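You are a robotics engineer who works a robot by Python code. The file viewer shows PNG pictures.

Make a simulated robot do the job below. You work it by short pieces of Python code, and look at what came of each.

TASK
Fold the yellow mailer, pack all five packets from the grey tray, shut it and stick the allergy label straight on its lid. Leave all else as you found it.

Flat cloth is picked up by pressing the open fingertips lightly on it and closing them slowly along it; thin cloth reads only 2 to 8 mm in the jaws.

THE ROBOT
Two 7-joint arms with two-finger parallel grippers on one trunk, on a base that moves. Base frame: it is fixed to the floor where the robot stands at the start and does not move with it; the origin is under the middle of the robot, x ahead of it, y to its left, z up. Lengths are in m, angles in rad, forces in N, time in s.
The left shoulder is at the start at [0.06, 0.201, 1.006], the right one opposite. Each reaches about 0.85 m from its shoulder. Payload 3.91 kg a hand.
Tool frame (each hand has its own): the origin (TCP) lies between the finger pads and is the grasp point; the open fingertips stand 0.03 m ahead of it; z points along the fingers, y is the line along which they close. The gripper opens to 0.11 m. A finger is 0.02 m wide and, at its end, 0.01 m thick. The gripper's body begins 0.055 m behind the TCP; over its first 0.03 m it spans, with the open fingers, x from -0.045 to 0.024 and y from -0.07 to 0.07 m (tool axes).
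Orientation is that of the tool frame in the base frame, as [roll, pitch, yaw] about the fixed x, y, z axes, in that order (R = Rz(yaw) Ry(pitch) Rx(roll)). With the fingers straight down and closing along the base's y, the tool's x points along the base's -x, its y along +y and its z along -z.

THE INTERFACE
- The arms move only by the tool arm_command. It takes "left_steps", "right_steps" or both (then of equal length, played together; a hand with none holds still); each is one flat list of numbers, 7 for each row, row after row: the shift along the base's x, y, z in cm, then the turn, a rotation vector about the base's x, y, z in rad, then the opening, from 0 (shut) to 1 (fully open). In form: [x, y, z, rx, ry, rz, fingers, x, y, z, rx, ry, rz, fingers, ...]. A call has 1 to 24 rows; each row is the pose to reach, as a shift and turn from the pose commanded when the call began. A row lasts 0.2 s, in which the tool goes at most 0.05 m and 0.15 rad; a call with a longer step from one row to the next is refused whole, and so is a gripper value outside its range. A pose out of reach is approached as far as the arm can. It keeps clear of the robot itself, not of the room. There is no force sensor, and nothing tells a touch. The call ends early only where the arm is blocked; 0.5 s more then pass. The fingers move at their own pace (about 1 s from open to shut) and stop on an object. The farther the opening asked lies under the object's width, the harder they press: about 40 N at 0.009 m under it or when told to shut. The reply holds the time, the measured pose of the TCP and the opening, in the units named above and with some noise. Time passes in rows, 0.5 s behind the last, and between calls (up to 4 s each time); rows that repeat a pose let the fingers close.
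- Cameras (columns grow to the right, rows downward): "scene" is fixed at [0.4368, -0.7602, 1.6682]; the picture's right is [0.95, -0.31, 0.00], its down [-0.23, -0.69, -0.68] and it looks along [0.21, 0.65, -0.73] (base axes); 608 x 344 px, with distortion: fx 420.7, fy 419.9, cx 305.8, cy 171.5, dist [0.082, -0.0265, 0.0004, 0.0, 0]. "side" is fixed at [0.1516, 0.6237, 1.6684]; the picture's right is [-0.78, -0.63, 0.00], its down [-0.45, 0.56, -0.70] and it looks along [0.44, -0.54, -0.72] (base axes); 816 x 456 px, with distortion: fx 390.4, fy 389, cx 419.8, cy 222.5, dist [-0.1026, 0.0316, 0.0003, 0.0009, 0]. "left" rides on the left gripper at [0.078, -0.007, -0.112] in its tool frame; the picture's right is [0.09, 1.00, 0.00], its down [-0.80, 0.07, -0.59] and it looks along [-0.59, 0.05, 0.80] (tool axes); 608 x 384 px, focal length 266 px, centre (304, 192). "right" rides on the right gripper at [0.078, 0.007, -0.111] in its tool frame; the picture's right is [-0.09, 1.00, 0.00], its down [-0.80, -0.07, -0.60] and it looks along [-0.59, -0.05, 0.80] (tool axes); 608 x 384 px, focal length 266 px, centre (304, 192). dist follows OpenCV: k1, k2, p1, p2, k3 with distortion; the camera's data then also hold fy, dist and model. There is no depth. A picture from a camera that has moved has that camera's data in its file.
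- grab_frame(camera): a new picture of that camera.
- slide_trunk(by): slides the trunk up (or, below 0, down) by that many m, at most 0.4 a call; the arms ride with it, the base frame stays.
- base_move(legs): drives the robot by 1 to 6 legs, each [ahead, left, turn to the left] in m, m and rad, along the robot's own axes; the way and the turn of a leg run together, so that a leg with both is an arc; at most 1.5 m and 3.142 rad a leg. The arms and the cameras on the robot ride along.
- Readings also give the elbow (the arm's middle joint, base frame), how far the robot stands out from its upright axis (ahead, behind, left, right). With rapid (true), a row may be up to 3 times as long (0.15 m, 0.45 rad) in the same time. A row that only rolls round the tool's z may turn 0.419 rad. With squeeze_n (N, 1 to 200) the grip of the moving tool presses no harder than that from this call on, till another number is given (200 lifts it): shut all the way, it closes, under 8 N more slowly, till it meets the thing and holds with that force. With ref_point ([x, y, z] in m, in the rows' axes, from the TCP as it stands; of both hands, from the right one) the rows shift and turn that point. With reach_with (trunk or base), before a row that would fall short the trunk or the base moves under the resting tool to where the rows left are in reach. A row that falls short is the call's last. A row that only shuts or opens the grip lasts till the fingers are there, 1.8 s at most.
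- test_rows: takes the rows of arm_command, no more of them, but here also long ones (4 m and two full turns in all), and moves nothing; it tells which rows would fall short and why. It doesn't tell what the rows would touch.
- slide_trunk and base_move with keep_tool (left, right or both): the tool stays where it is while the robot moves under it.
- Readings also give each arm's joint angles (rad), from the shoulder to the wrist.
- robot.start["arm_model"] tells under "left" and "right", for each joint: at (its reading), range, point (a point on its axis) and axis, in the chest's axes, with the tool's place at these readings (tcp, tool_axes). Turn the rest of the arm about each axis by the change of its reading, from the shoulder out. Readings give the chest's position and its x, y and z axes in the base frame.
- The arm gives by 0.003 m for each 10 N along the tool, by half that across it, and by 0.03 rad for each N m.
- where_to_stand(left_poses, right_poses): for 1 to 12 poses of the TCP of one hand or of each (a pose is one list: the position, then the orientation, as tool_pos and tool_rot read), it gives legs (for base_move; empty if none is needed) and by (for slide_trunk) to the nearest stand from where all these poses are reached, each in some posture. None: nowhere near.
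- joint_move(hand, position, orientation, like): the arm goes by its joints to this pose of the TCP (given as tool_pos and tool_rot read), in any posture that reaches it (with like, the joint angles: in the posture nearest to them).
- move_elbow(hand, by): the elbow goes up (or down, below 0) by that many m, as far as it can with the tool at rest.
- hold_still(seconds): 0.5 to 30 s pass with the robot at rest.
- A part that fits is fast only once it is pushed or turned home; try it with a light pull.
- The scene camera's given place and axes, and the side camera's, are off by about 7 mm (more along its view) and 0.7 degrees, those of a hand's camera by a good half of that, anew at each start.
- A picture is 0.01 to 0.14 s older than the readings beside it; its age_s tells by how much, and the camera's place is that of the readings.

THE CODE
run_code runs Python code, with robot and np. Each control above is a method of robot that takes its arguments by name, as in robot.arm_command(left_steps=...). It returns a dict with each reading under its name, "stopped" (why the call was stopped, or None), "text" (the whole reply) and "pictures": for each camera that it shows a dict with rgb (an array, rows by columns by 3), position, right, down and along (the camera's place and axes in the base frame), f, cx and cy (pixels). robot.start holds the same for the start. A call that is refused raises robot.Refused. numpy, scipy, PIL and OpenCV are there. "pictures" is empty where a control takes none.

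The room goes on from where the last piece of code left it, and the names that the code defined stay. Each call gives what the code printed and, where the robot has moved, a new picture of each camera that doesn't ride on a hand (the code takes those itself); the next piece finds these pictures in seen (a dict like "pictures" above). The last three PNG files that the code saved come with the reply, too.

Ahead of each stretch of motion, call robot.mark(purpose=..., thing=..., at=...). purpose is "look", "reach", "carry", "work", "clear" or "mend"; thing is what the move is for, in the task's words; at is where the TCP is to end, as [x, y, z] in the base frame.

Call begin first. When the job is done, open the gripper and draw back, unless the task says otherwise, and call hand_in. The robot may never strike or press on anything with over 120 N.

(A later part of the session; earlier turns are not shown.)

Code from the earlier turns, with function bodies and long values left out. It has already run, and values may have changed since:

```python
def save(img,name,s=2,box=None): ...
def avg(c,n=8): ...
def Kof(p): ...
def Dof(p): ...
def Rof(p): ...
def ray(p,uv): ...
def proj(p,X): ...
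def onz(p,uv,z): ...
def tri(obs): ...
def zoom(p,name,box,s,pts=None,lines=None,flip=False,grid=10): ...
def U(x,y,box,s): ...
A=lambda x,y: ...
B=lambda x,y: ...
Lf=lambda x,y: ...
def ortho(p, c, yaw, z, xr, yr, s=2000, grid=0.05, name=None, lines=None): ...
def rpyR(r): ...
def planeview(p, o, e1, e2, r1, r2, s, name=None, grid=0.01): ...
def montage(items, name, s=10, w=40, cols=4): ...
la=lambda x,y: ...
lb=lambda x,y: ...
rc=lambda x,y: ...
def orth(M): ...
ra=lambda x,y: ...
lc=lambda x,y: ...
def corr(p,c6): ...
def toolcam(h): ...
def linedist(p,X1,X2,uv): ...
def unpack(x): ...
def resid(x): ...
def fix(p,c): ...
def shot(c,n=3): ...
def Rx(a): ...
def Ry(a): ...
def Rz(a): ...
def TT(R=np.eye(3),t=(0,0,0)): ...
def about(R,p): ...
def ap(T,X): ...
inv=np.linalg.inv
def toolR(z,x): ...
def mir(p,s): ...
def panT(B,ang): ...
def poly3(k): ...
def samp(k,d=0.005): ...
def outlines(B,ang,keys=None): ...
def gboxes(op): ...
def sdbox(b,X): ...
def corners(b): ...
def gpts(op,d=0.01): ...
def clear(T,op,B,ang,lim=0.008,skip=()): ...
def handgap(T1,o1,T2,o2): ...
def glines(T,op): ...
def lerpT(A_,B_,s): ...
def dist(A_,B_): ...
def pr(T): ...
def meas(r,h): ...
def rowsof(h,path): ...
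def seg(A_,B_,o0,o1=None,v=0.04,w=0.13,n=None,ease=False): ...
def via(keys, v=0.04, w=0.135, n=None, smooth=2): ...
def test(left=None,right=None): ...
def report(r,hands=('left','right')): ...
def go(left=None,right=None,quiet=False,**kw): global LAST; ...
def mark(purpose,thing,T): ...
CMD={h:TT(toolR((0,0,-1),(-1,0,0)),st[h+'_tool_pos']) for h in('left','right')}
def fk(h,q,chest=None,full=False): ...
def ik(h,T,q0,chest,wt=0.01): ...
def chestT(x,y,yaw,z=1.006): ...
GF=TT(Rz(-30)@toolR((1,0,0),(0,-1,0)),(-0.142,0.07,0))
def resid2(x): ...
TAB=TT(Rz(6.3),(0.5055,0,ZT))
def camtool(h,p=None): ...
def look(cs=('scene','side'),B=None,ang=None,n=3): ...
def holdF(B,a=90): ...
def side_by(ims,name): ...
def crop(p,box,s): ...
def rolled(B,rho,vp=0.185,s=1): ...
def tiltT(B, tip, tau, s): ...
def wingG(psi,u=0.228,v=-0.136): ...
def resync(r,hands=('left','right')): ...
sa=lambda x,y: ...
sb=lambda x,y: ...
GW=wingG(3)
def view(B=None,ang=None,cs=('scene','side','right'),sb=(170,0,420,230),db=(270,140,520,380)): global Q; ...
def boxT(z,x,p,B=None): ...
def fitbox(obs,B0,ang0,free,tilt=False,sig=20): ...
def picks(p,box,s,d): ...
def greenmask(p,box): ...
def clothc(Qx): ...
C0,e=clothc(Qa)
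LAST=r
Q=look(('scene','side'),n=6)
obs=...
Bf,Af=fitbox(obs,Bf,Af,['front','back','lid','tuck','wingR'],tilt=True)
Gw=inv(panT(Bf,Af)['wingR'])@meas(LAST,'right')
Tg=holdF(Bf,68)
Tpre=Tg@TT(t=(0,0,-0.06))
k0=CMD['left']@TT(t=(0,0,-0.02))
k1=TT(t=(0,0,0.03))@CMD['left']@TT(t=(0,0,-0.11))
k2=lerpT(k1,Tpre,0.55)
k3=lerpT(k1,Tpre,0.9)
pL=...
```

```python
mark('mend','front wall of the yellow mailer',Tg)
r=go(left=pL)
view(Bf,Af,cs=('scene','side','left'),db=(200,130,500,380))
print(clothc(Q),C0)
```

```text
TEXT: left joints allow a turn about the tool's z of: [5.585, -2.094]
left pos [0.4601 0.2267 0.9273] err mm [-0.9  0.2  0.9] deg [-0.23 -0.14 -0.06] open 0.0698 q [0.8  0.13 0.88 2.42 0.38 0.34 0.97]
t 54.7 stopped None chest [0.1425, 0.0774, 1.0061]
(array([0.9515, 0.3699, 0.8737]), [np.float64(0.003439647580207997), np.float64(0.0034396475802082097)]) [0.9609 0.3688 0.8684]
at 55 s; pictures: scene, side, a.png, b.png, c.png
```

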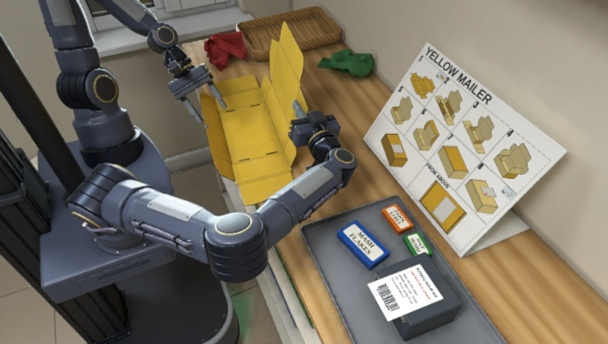

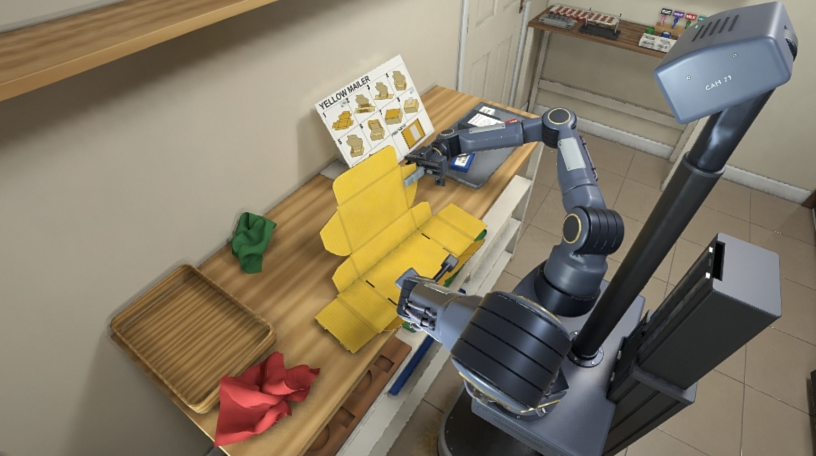

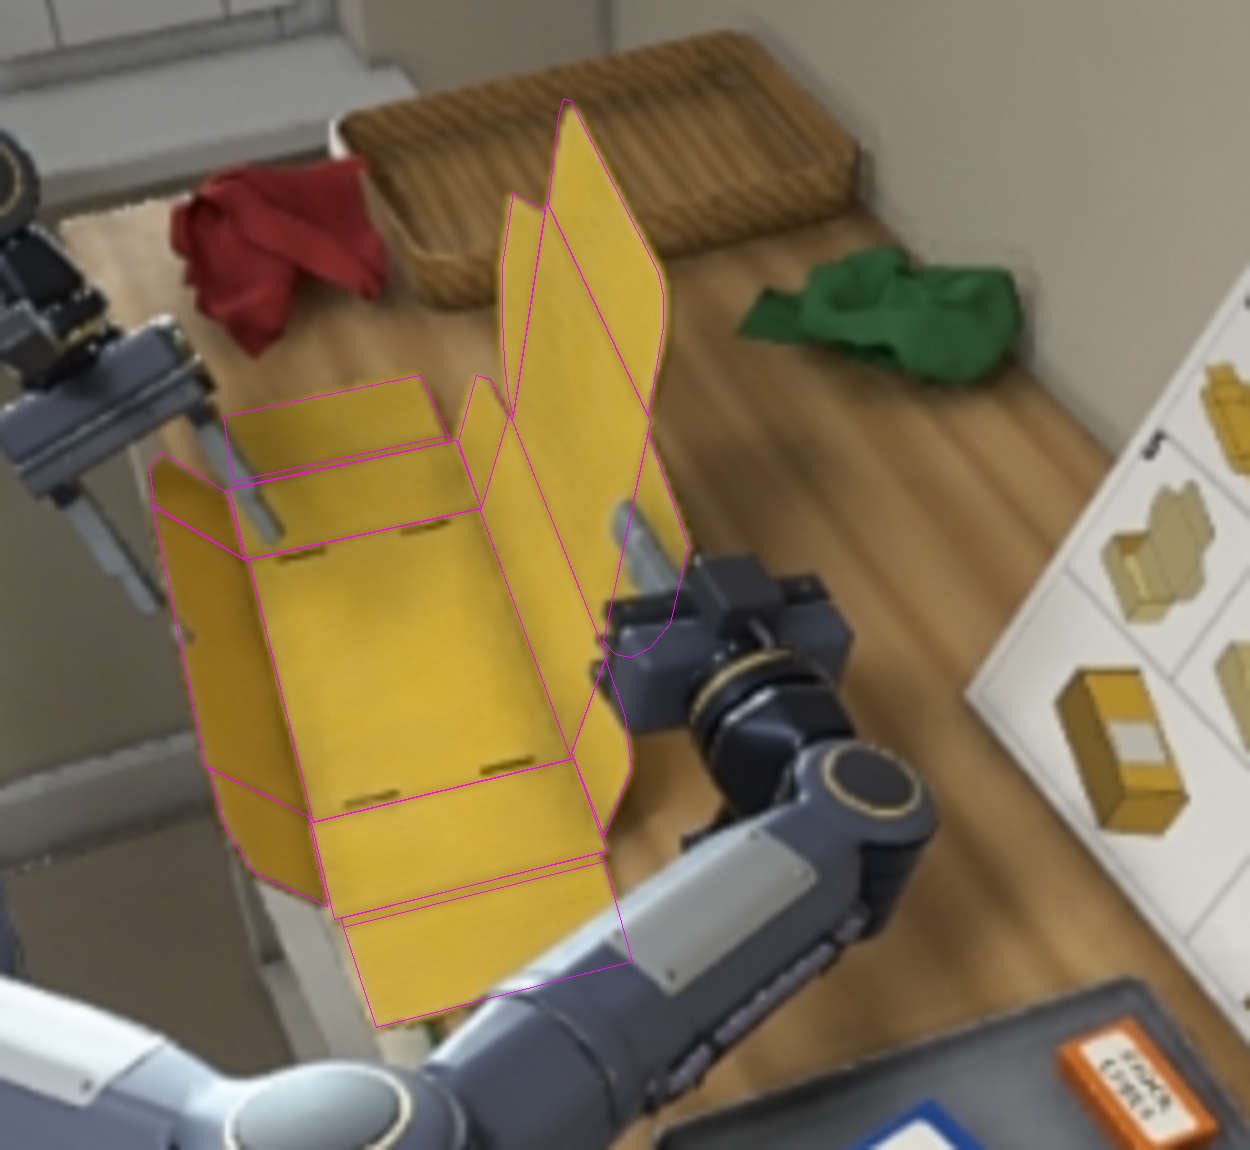

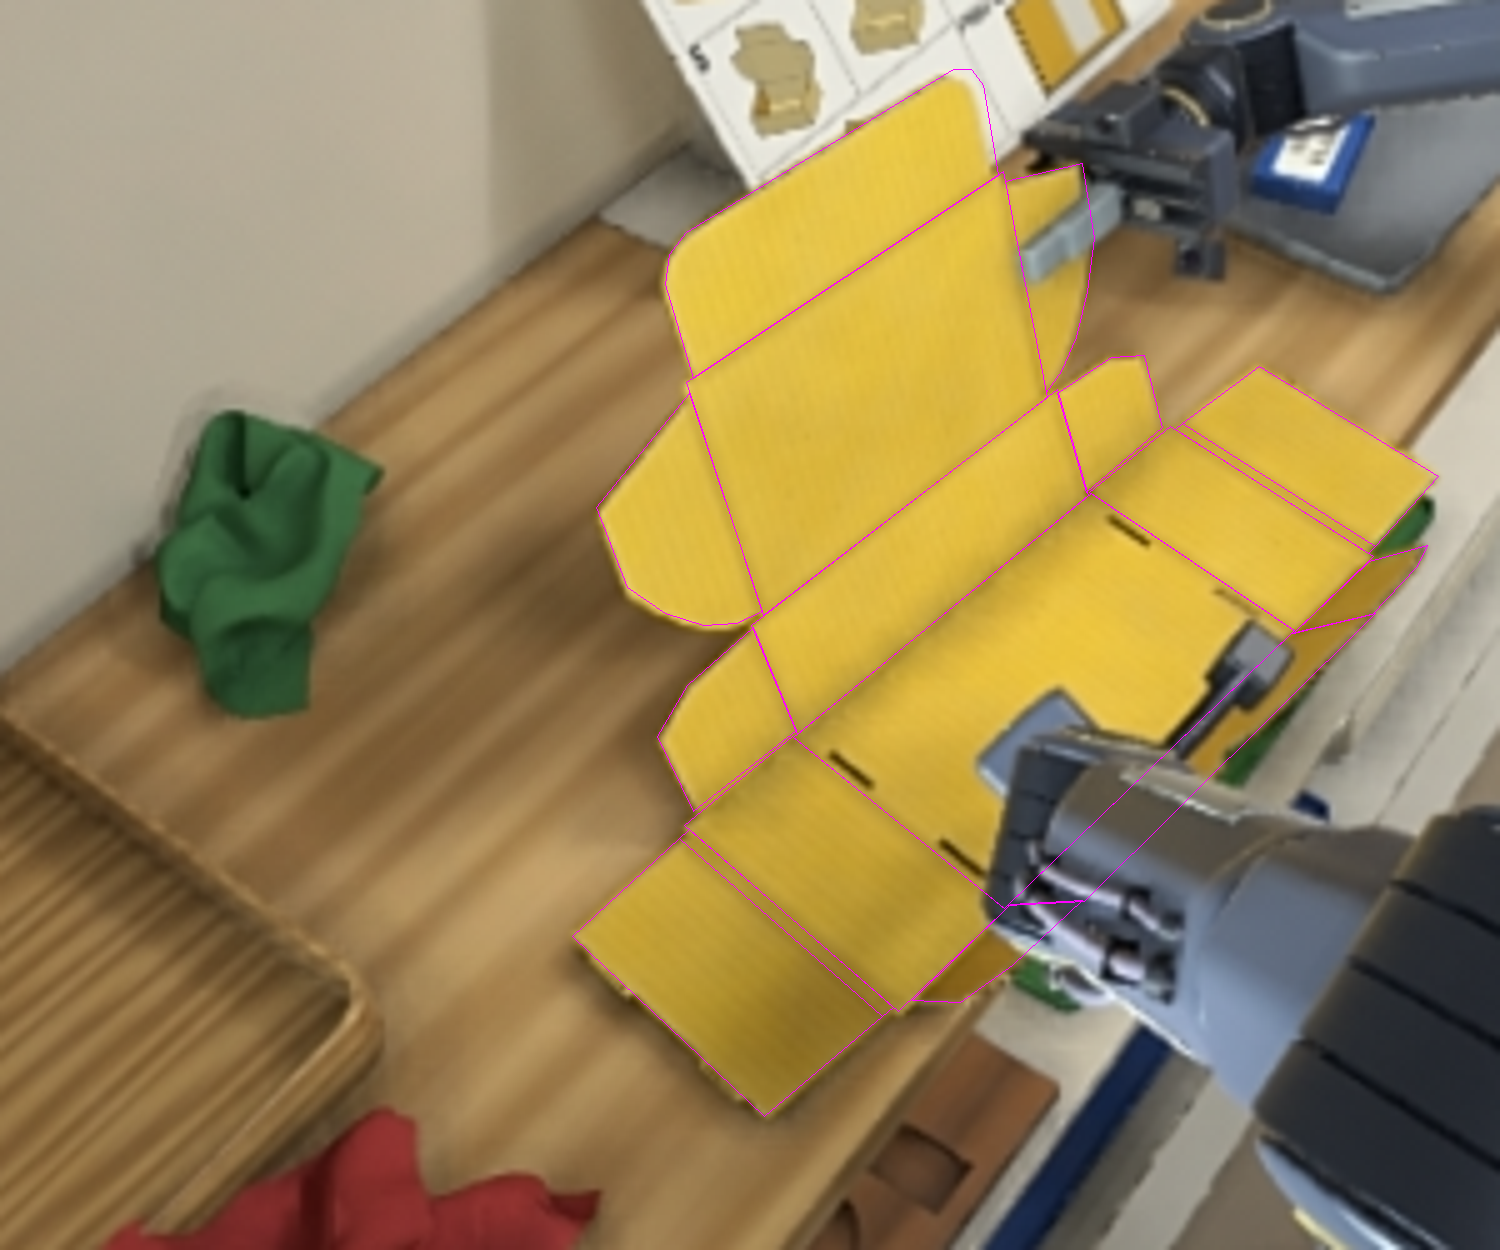

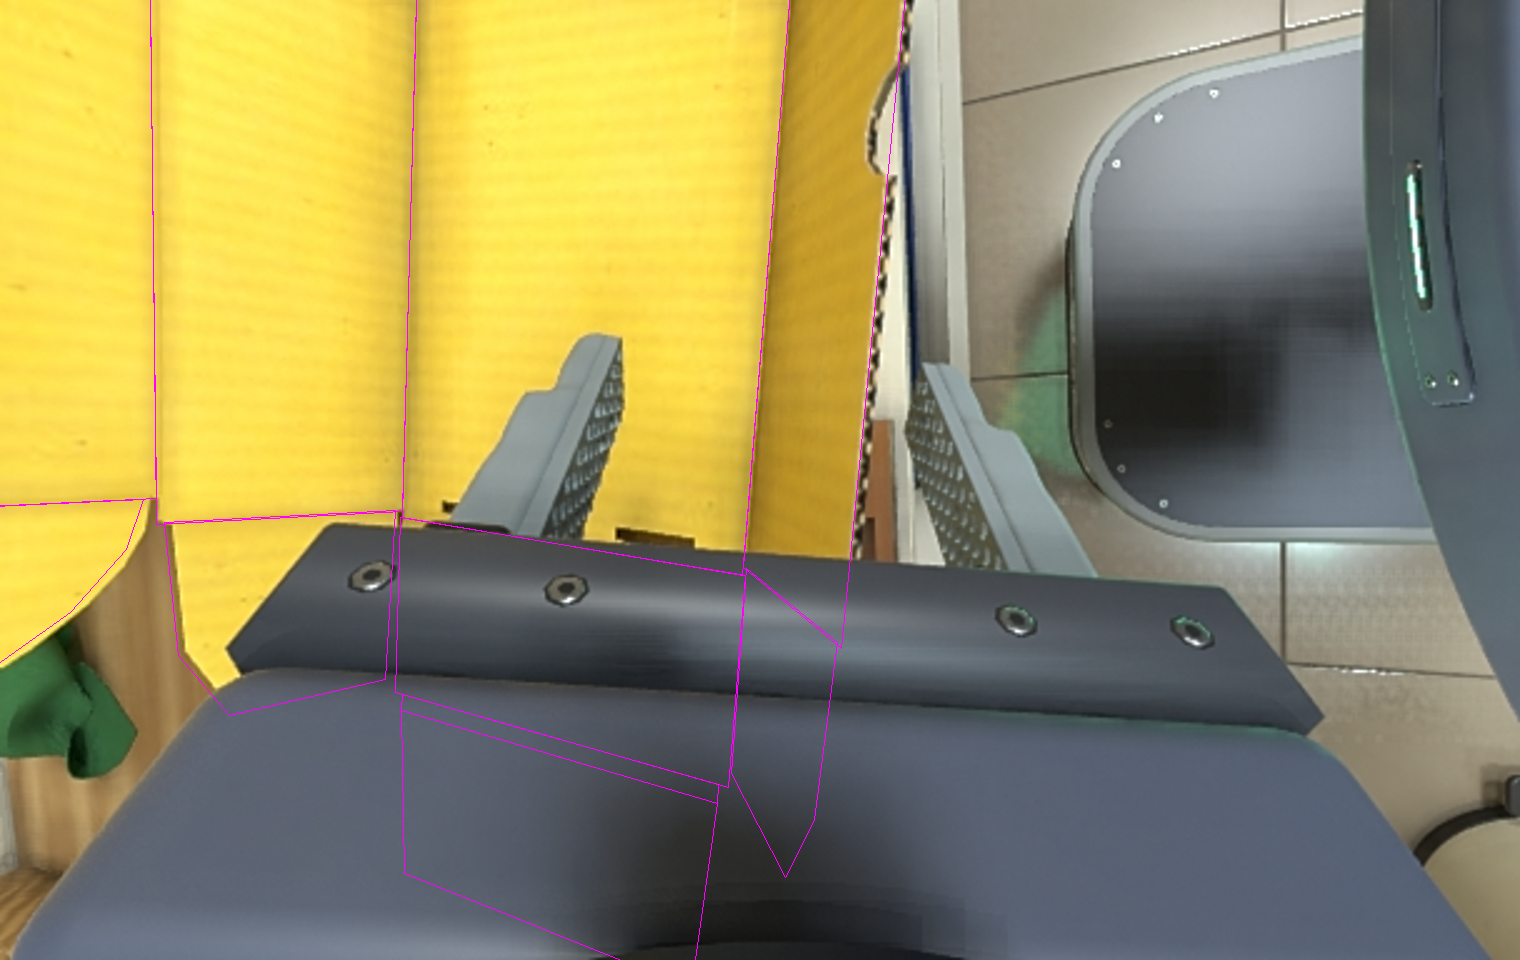

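```python
Gm=inv(panT(Bf,Af)['wingR'])@CMD['right']; print(pr(Gm))
GW2=wingG(2,Gm[0,3],Gm[1,3]); GW2[2,3]=0
BOX=TAB@TT(t=(0.072,0.139,0.0008)); up=TT(t=(0,0,0.0015))
def stateT(B,a): T=panT(B,a); return T['front']@GF,T['wingR']@GW2
A0=dict(front=68,back=Af['back'],lid=Af['lid'],wingR=Af['wingR'])
err0=inv(stateT(Bf,A0)[1])@CMD['right']; print('R mismatch',pr(err0))
def interpA(a,b,s): return {k:a.get(k,0)*(1-s)+b.get(k,0)*s for k in set(a)|set(b)}
S=[]
for i in range(1,10):
    s=i/9; sb=min(1,s*1.6); a=interpA(A0,dict(front=130,back=50),sb); a['front']=68+(130-68)*s
    S.append((lerpT(Bf,up@BOX,sb),a,1-sb))
S+=[S[-1]]*1
for i in range(1,13):
    b=50+(126-50)*i/12
    S.append((up@BOX,dict(front=max(78,130-7.4*i),back=b,lid=-28*np.clip((b-80)/46,0,1)),0))
S+=[S[-1]]*1
for i in range(1,7):
    s=i/6; S.append((up@BOX,dict(front=78+10*s,back=126-(126-88)*s,lid=-28*(1-s)),0))
pL=[(stateT(B,a)[0],0) for B,a,w in S]; pR=[(stateT(B,a)[1]@lerpT(np.eye(4),err0,w),0) for B,a,w in S]
for (B,a,w),(TL,_),(TR,_) in zip(S,pL,pR):
    print({k:round(v) for k,v in a.items()},clear(TL,.003,B,a,0.02,skip=('front','earFL')),clear(TR,.003,B,a,0.012,skip=('wingR','lid')))
print(test(left=pL,right=pR))
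```

```text
[0.227, -0.1323, -0.003, 1.5512, 0.0248, 3.1273]
R mismatch [0.0, -0.003, -0.0, -0.0201, 0.0206, -0.0248]
{'front': 75, 'lid': 6, 'back': 65, 'wingR': -5} {} {}
{'front': 82, 'lid': 4, 'back': 62, 'wingR': -4} {} {}
{'front': 89, 'lid': 3, 'back': 59, 'wingR': -3} {} {}
{'front': 96, 'lid': 2, 'back': 55, 'wingR': -2} {} {}
{'front': 102, 'lid': 1, 'back': 52, 'wingR': -1} {} {}
{'front': 109, 'lid': 0, 'back': 50, 'wingR': 0} {} {}
{'front': 116, 'lid': 0, 'back': 50, 'wingR': 0} {} {}
{'front': 123, 'lid': 0, 'back': 50, 'wingR': 0} {} {}
{'front': 130, 'lid': 0, 'back': 50, 'wingR': 0} {} {}
{'front': 130, 'lid': 0, 'back': 50, 'wingR': 0} {} {}
{'front': 123, 'back': 56, 'lid': 0} {} {}
{'front': 115, 'back': 63, 'lid': 0} {} {}
{'front': 108, 'back': 69, 'lid': 0} {} {}
{'front': 100, 'back': 75, 'lid': 0} {} {}
{'front': 93, 'back': 82, 'lid': -1} {} {}
{'front': 86, 'back': 88, 'lid': -5} {} {}
{'front': 78, 'back': 94, 'lid': -9} {} {}
{'front': 78, 'back': 101, 'lid': -13} {} {}
{'front': 78, 'back': 107, 'lid': -16} {} {}
{'front': 78, 'back': 113, 'lid': -20} {} {}
{'front': 78, 'back': 120, 'lid': -24} {} {}
{'front': 78, 'back': 126, 'lid': -28} {} {}
{'front': 78, 'back': 126, 'lid': -28} {} {}
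{'front': 80, 'back': 120, 'lid': -23} {} {}
{'front': 81, 'back': 113, 'lid': -19} {} {}
{'front': 83, 'back': 107, 'lid': -14} {} {}
{'front': 85, 'back': 101, 'lid': -9} {} {}
{'front': 86, 'back': 94, 'lid': -5} {} {}
{'front': 88, 'back': 88, 'lid': 0} {} {}
every row is in reach
at 55 s; pictures: scene, side
```

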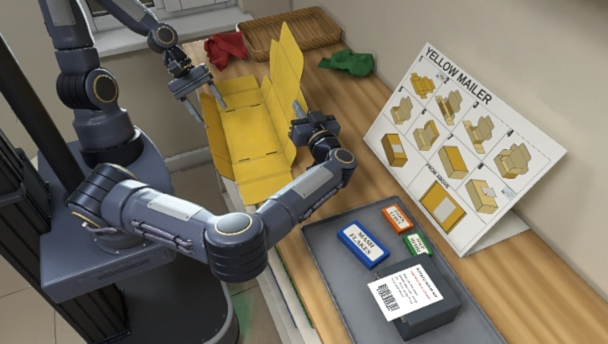

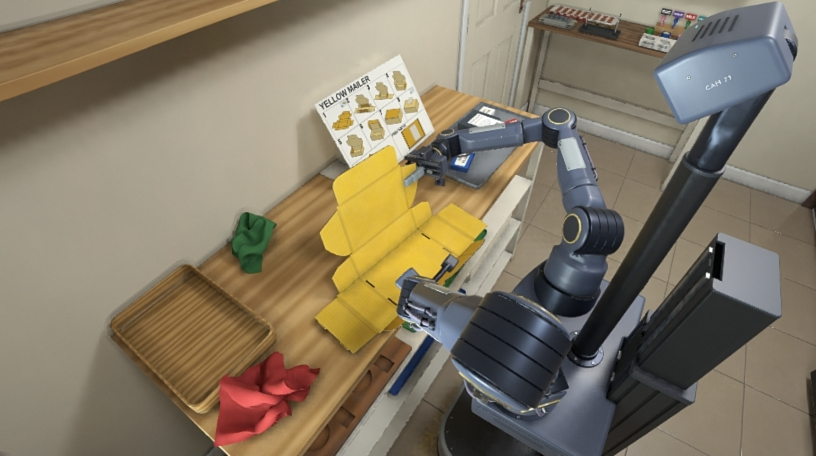

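```python
r=go(left=[(CMD['left'],0)],squeeze_n=30)
view(Bf,dict(Af,front=68),cs=('scene','side','left'),db=(300,130,500,380),sb=(170,0,350,230))
```

```text
TEXT: left joints allow a turn about the tool's z of: [5.585, -2.094]
left pos [0.4594 0.2259 0.9283] err mm [-1.6 -0.6  1.9] deg [-0.08 -0.66 -0.12] open 0.0025 q [0.8  0.12 0.88 2.43 0.4  0.34 0.96]
t 57.5 stopped None chest [0.1424, 0.0772, 1.0061]
at 57 s; pictures: scene, side, a.png, b.png, c.png
```

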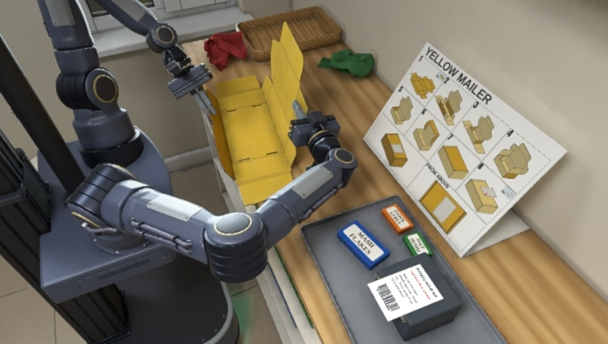

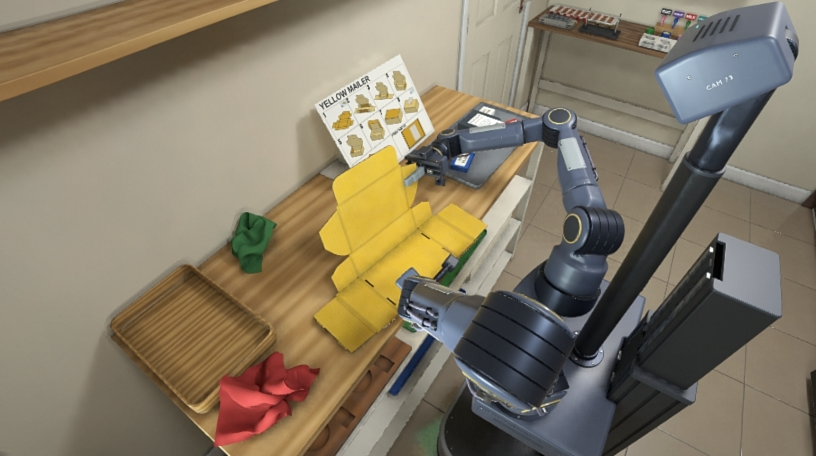

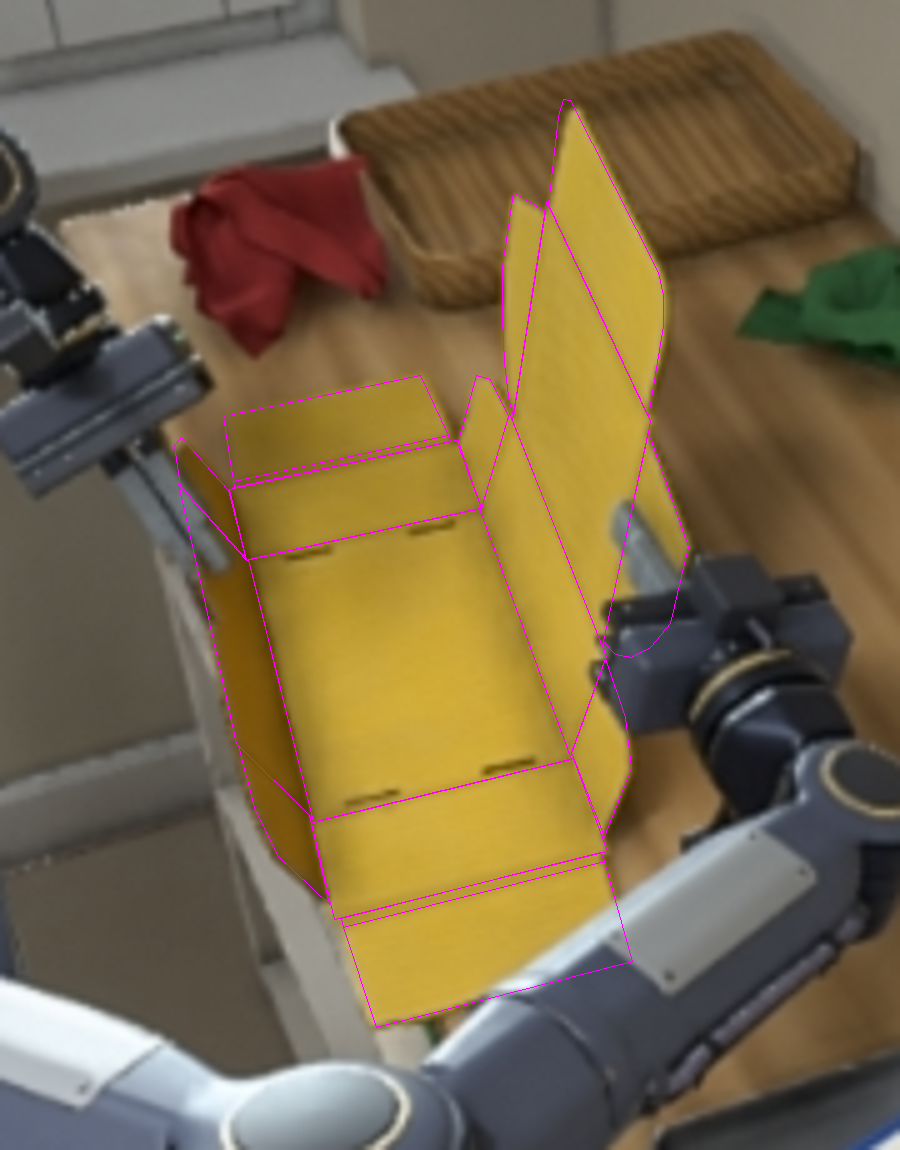

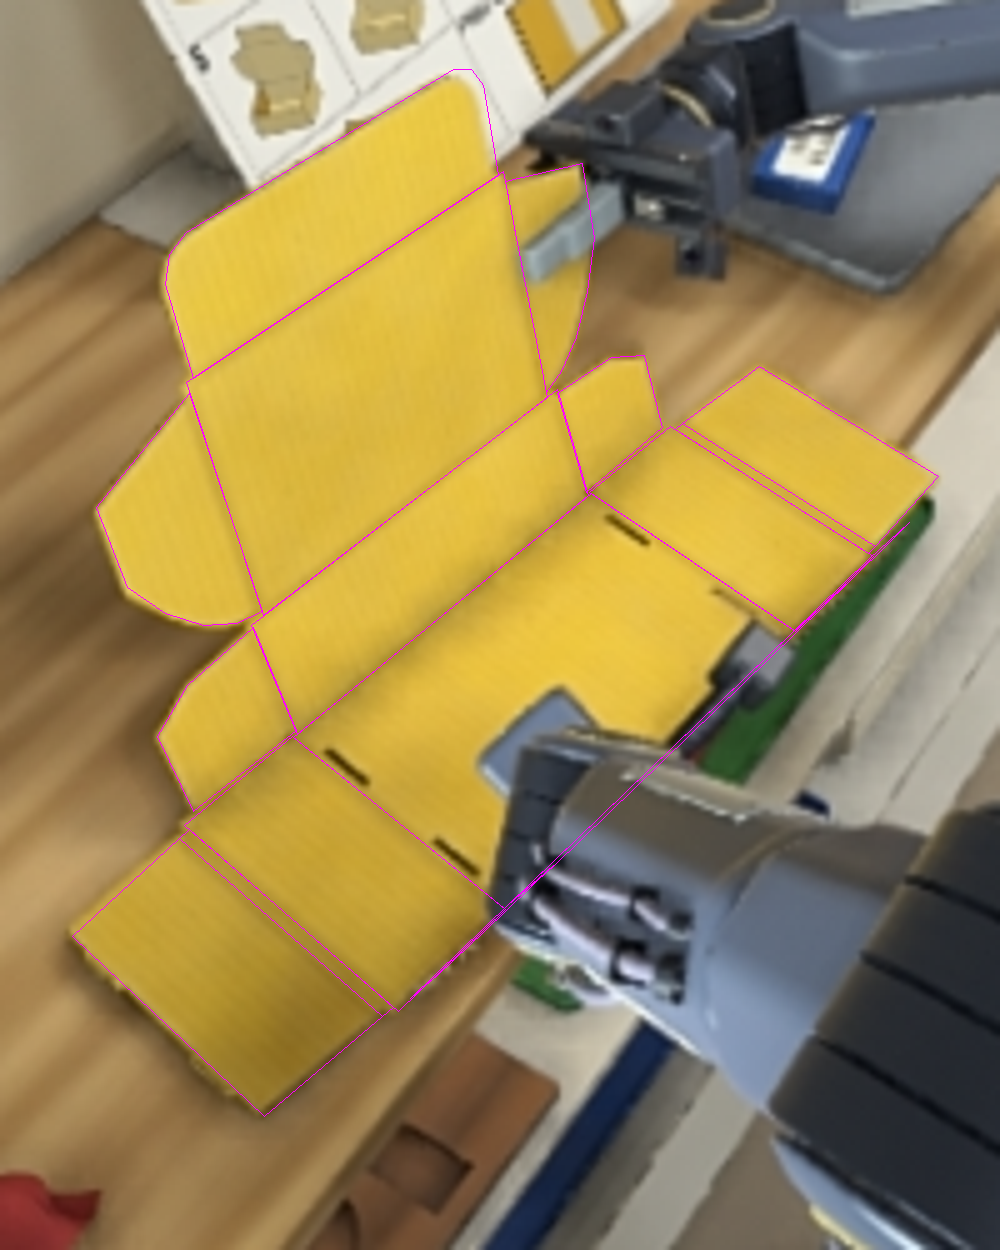

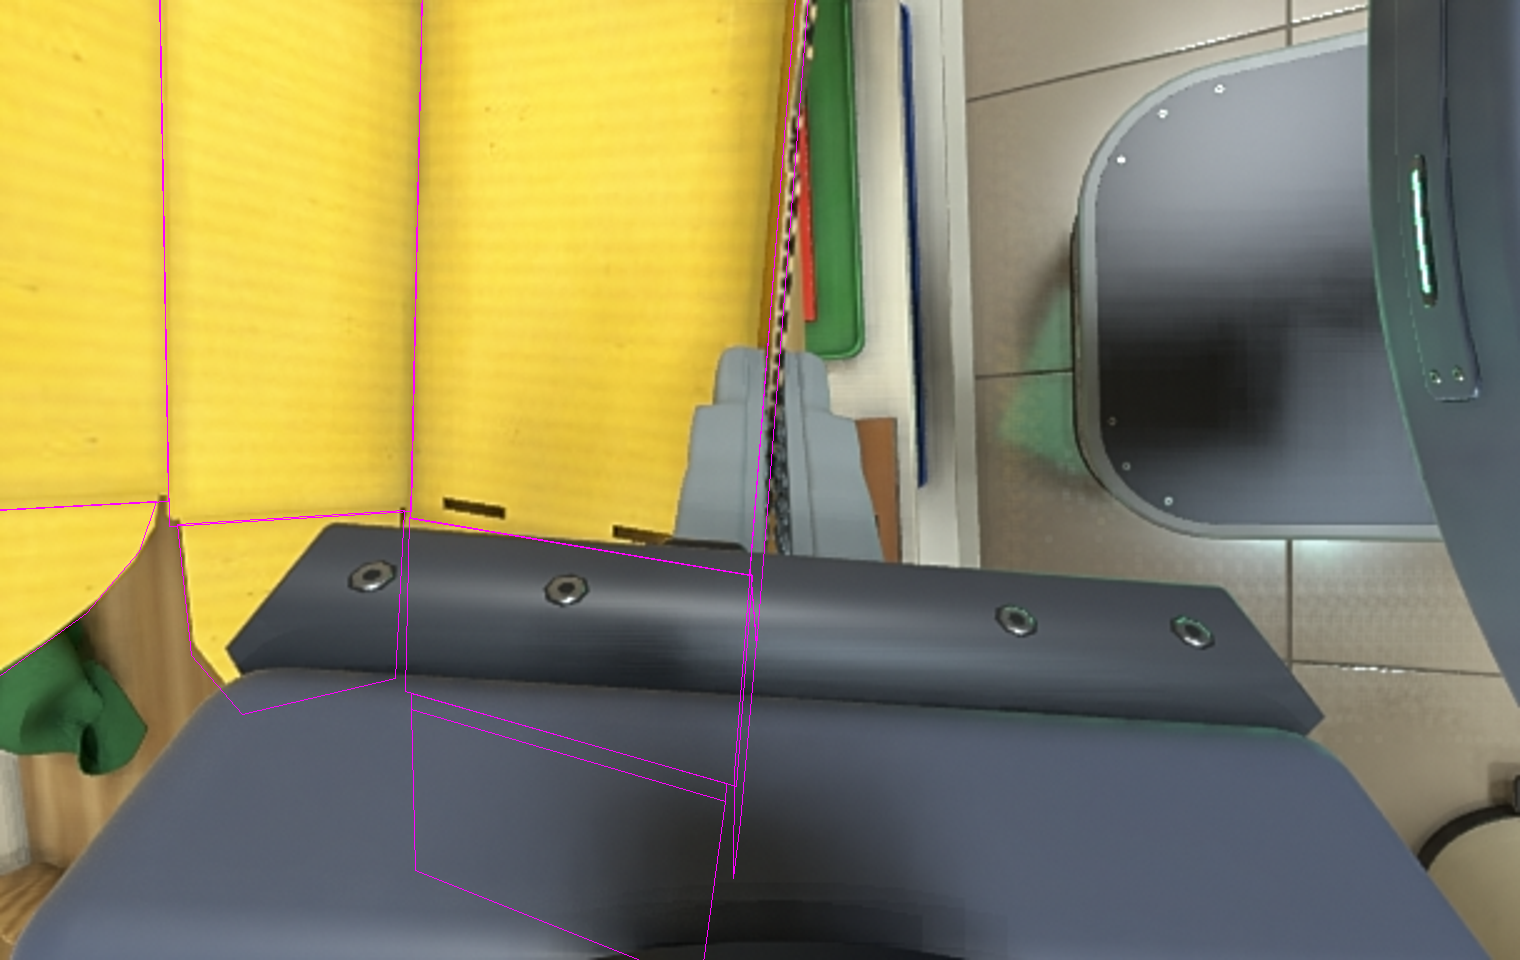

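```python
mark('work','front wall of the yellow mailer',pL[8][0])
r=go(left=pL[:9],right=pR[:9])
Qm1=look(('scene',),n=1)
mark('work','back wall of the yellow mailer',pR[-1][0])
r=go(left=pL[10:22],right=pR[10:22])
Qm2=look(('scene','left'),n=1)
r=go(left=pL[23:],right=pR[23:]+[(pR[-1][0],0.05)])
ANG=dict(front=88,back=88)
Q=look(('scene','side','right'))
side_by([crop(Qm1['scene'],(170,0,370,230),3),crop(Qm2['scene'],(170,0,370,230),3)],'a.png')
zoom(Q['scene'],'b.png',(170,0,370,230),5,lines=outlines(BOX,ANG))
zoom(Q['right'],'c.png',(0,0,608,384),2.5,lines=outlines(BOX,ANG,['lid','wingR','tuck','back','earBR']))
```

```text
TEXT: left joints allow a turn about the tool's z of: [5.934, -1.92] | right joints allow a turn about the tool's z of: [4.363, -2.443]
left pos [0.528  0.2144 0.9182] err mm [-0.1  1.6  2.6] deg [ 0.38 -0.11 -0.67] open 0.0023 q [0.26 0.77 0.47 1.59 0.01 1.41 2.04]
right pos [0.7451 0.0338 0.9819] err mm [-1.6  0.4  1.2] deg [-0.24  0.44 -0.26] open 0.0026 q [ 0.64  1.17  0.89  1.18  0.47  1.2  -1.19]
t 59.7 stopped None chest [0.1421, 0.0772, 1.0069]
TEXT: left joints allow a turn about the tool's z of: [5.76, -1.571] | right joints allow a turn about the tool's z of: [5.585, -2.094]
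left pos [0.4653 0.2061 0.9324] err mm [-3.2 -0.1  1.8] deg [-0.17  0.16 -0.76] open 0.0023 q [0.44 0.18 0.65 2.31 0.09 0.48 1.59]
right pos [0.5911 0.016  1.0088] err mm [-2.9 -0.5  6.2] deg [ 0.35 -1.02 -0.93] open 0.0037 q [ 1.08  1.07  1.23  1.83  0.36  0.92 -2.04]
t 62.6 stopped None chest [0.1405, 0.0774, 1.0068]
TEXT: left joints allow a turn about the tool's z of: [5.934, -1.396] | right joints allow a turn about the tool's z of: [5.236, -2.269]
left pos [0.4789 0.2078 0.9353] err mm [-1.7  0.3  3.2] deg [ 0.26 -0.14 -0.37] open 0.0023 q [ 0.42  0.28  0.64  2.17 -0.    0.68  1.75]
right pos [0.651  0.0213 1.0195] err mm [-1.8 -1.7  2.5] deg [ 0.26  0.11 -0.53] open 0.0499 q [ 0.92  1.07  1.14  1.6   0.39  1.03 -1.81]
t 64.9 stopped None chest [0.1421, 0.0762, 1.0072]
at 65 s; pictures: scene, side, a.png, b.png, c.png
```

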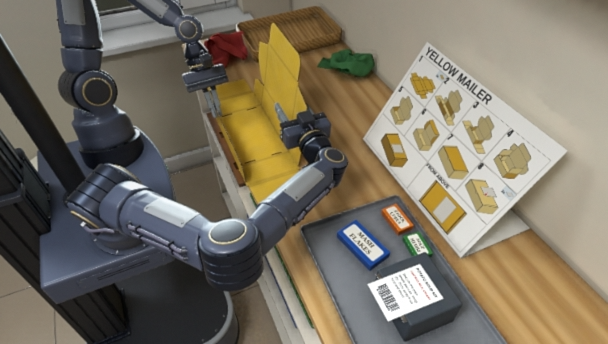

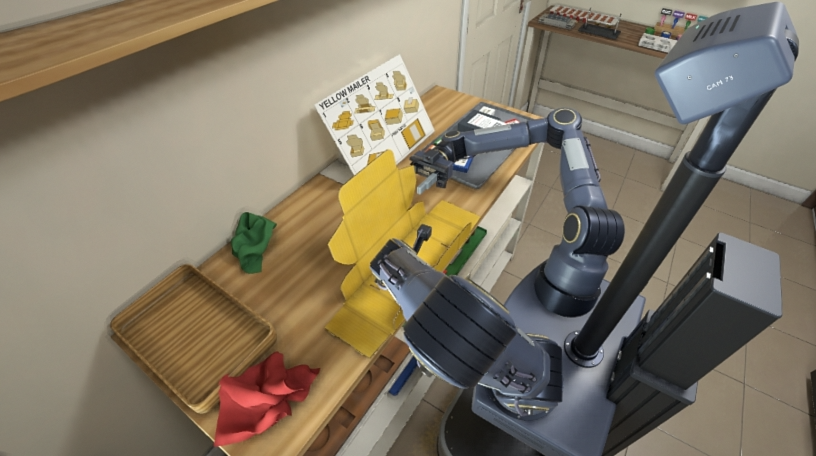

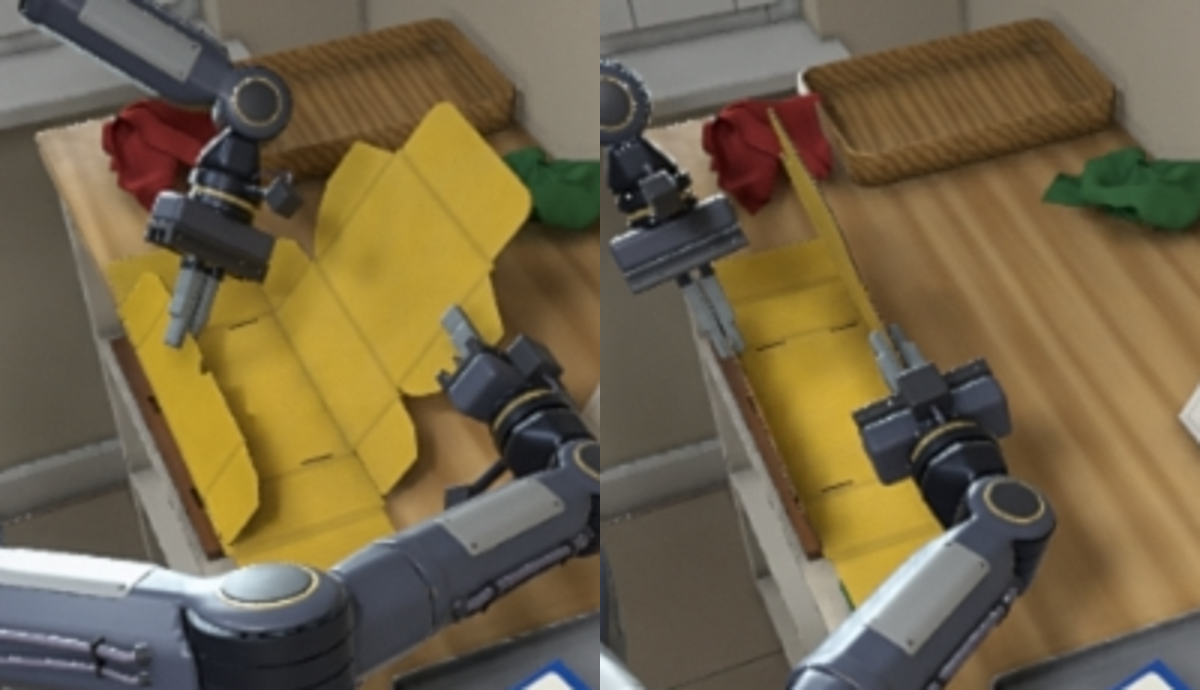

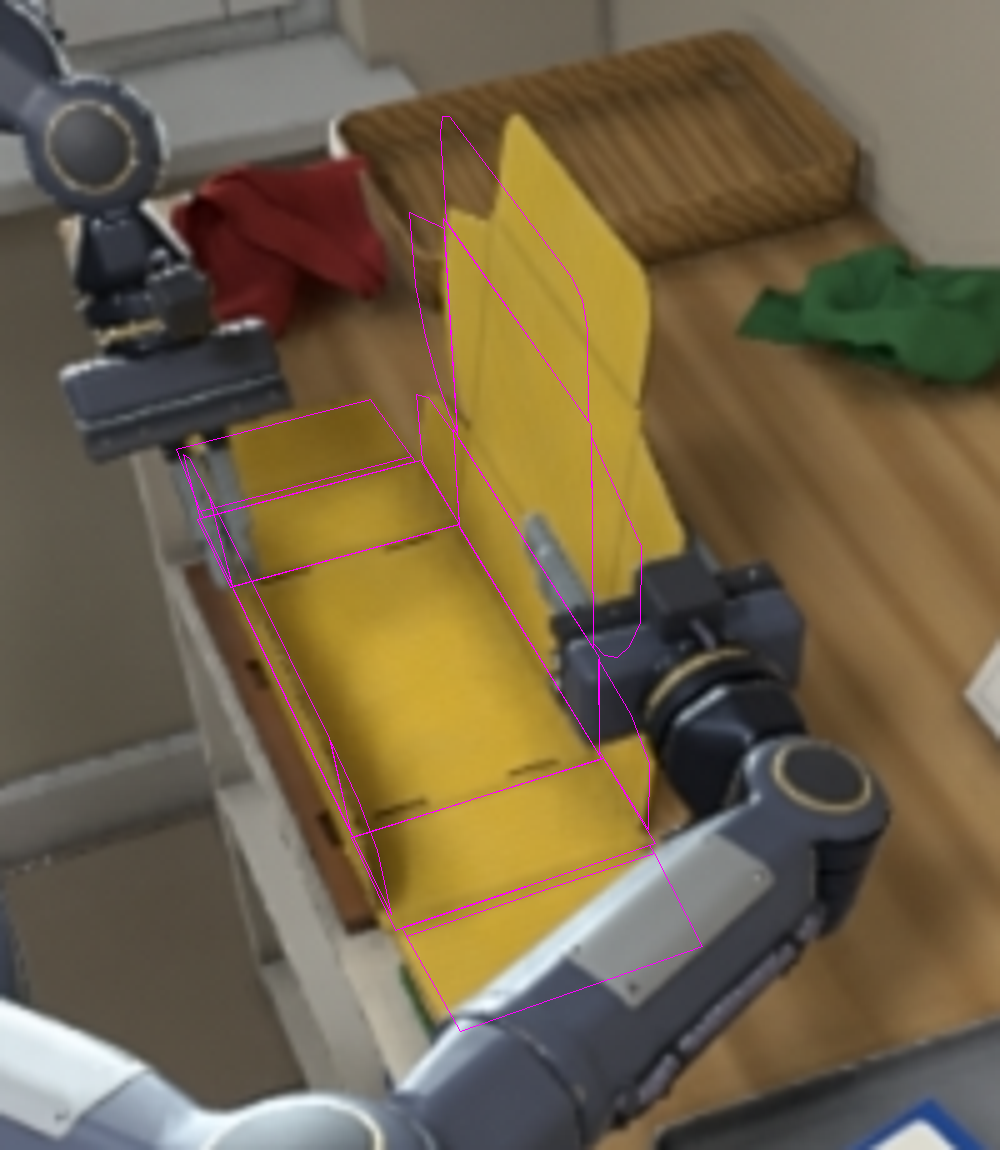

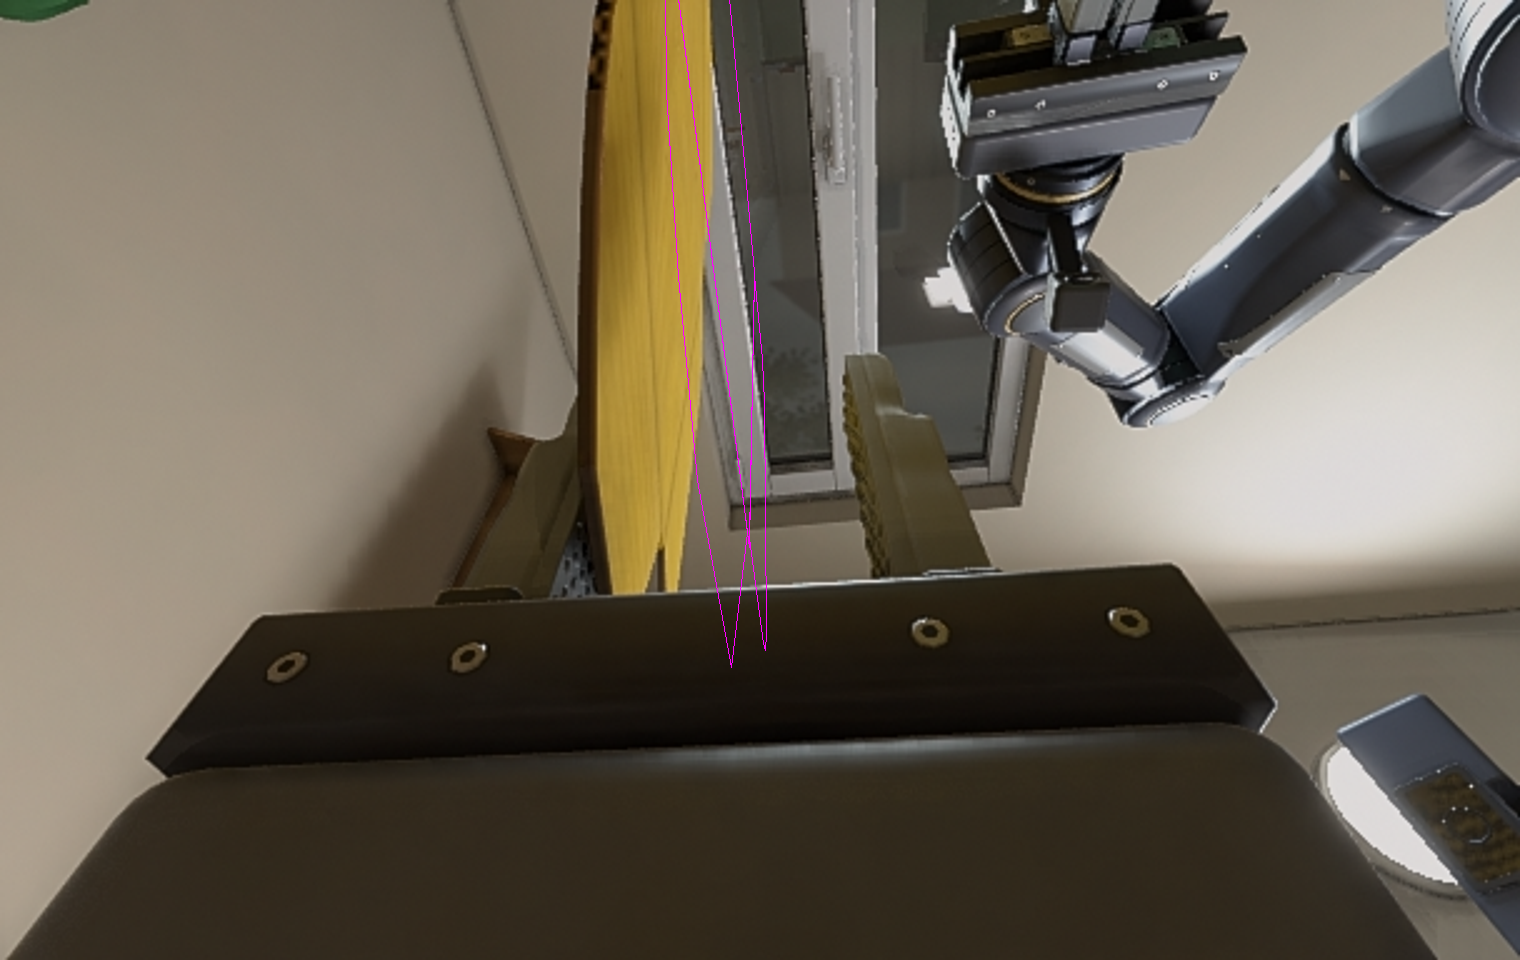

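```python
Apk=dict(front=78,back=126,lid=-28)
zoom(Qm2['scene'],'a.png',(190,20,330,200),7,lines=outlines(BOX,Apk))
zoom(Qm2['left'],'b.png',(0,0,608,384),2.2,lines=outlines(BOX,Apk,['base','back','earBL','front']))
Q['left']=shot('left')
zoom(Q['left'],'c.png',(0,0,608,384),2.2,lines=outlines(BOX,ANG,['base','back','earBL','front']))
```

```text
at 65 s; pictures: a.png, b.png, c.png
```

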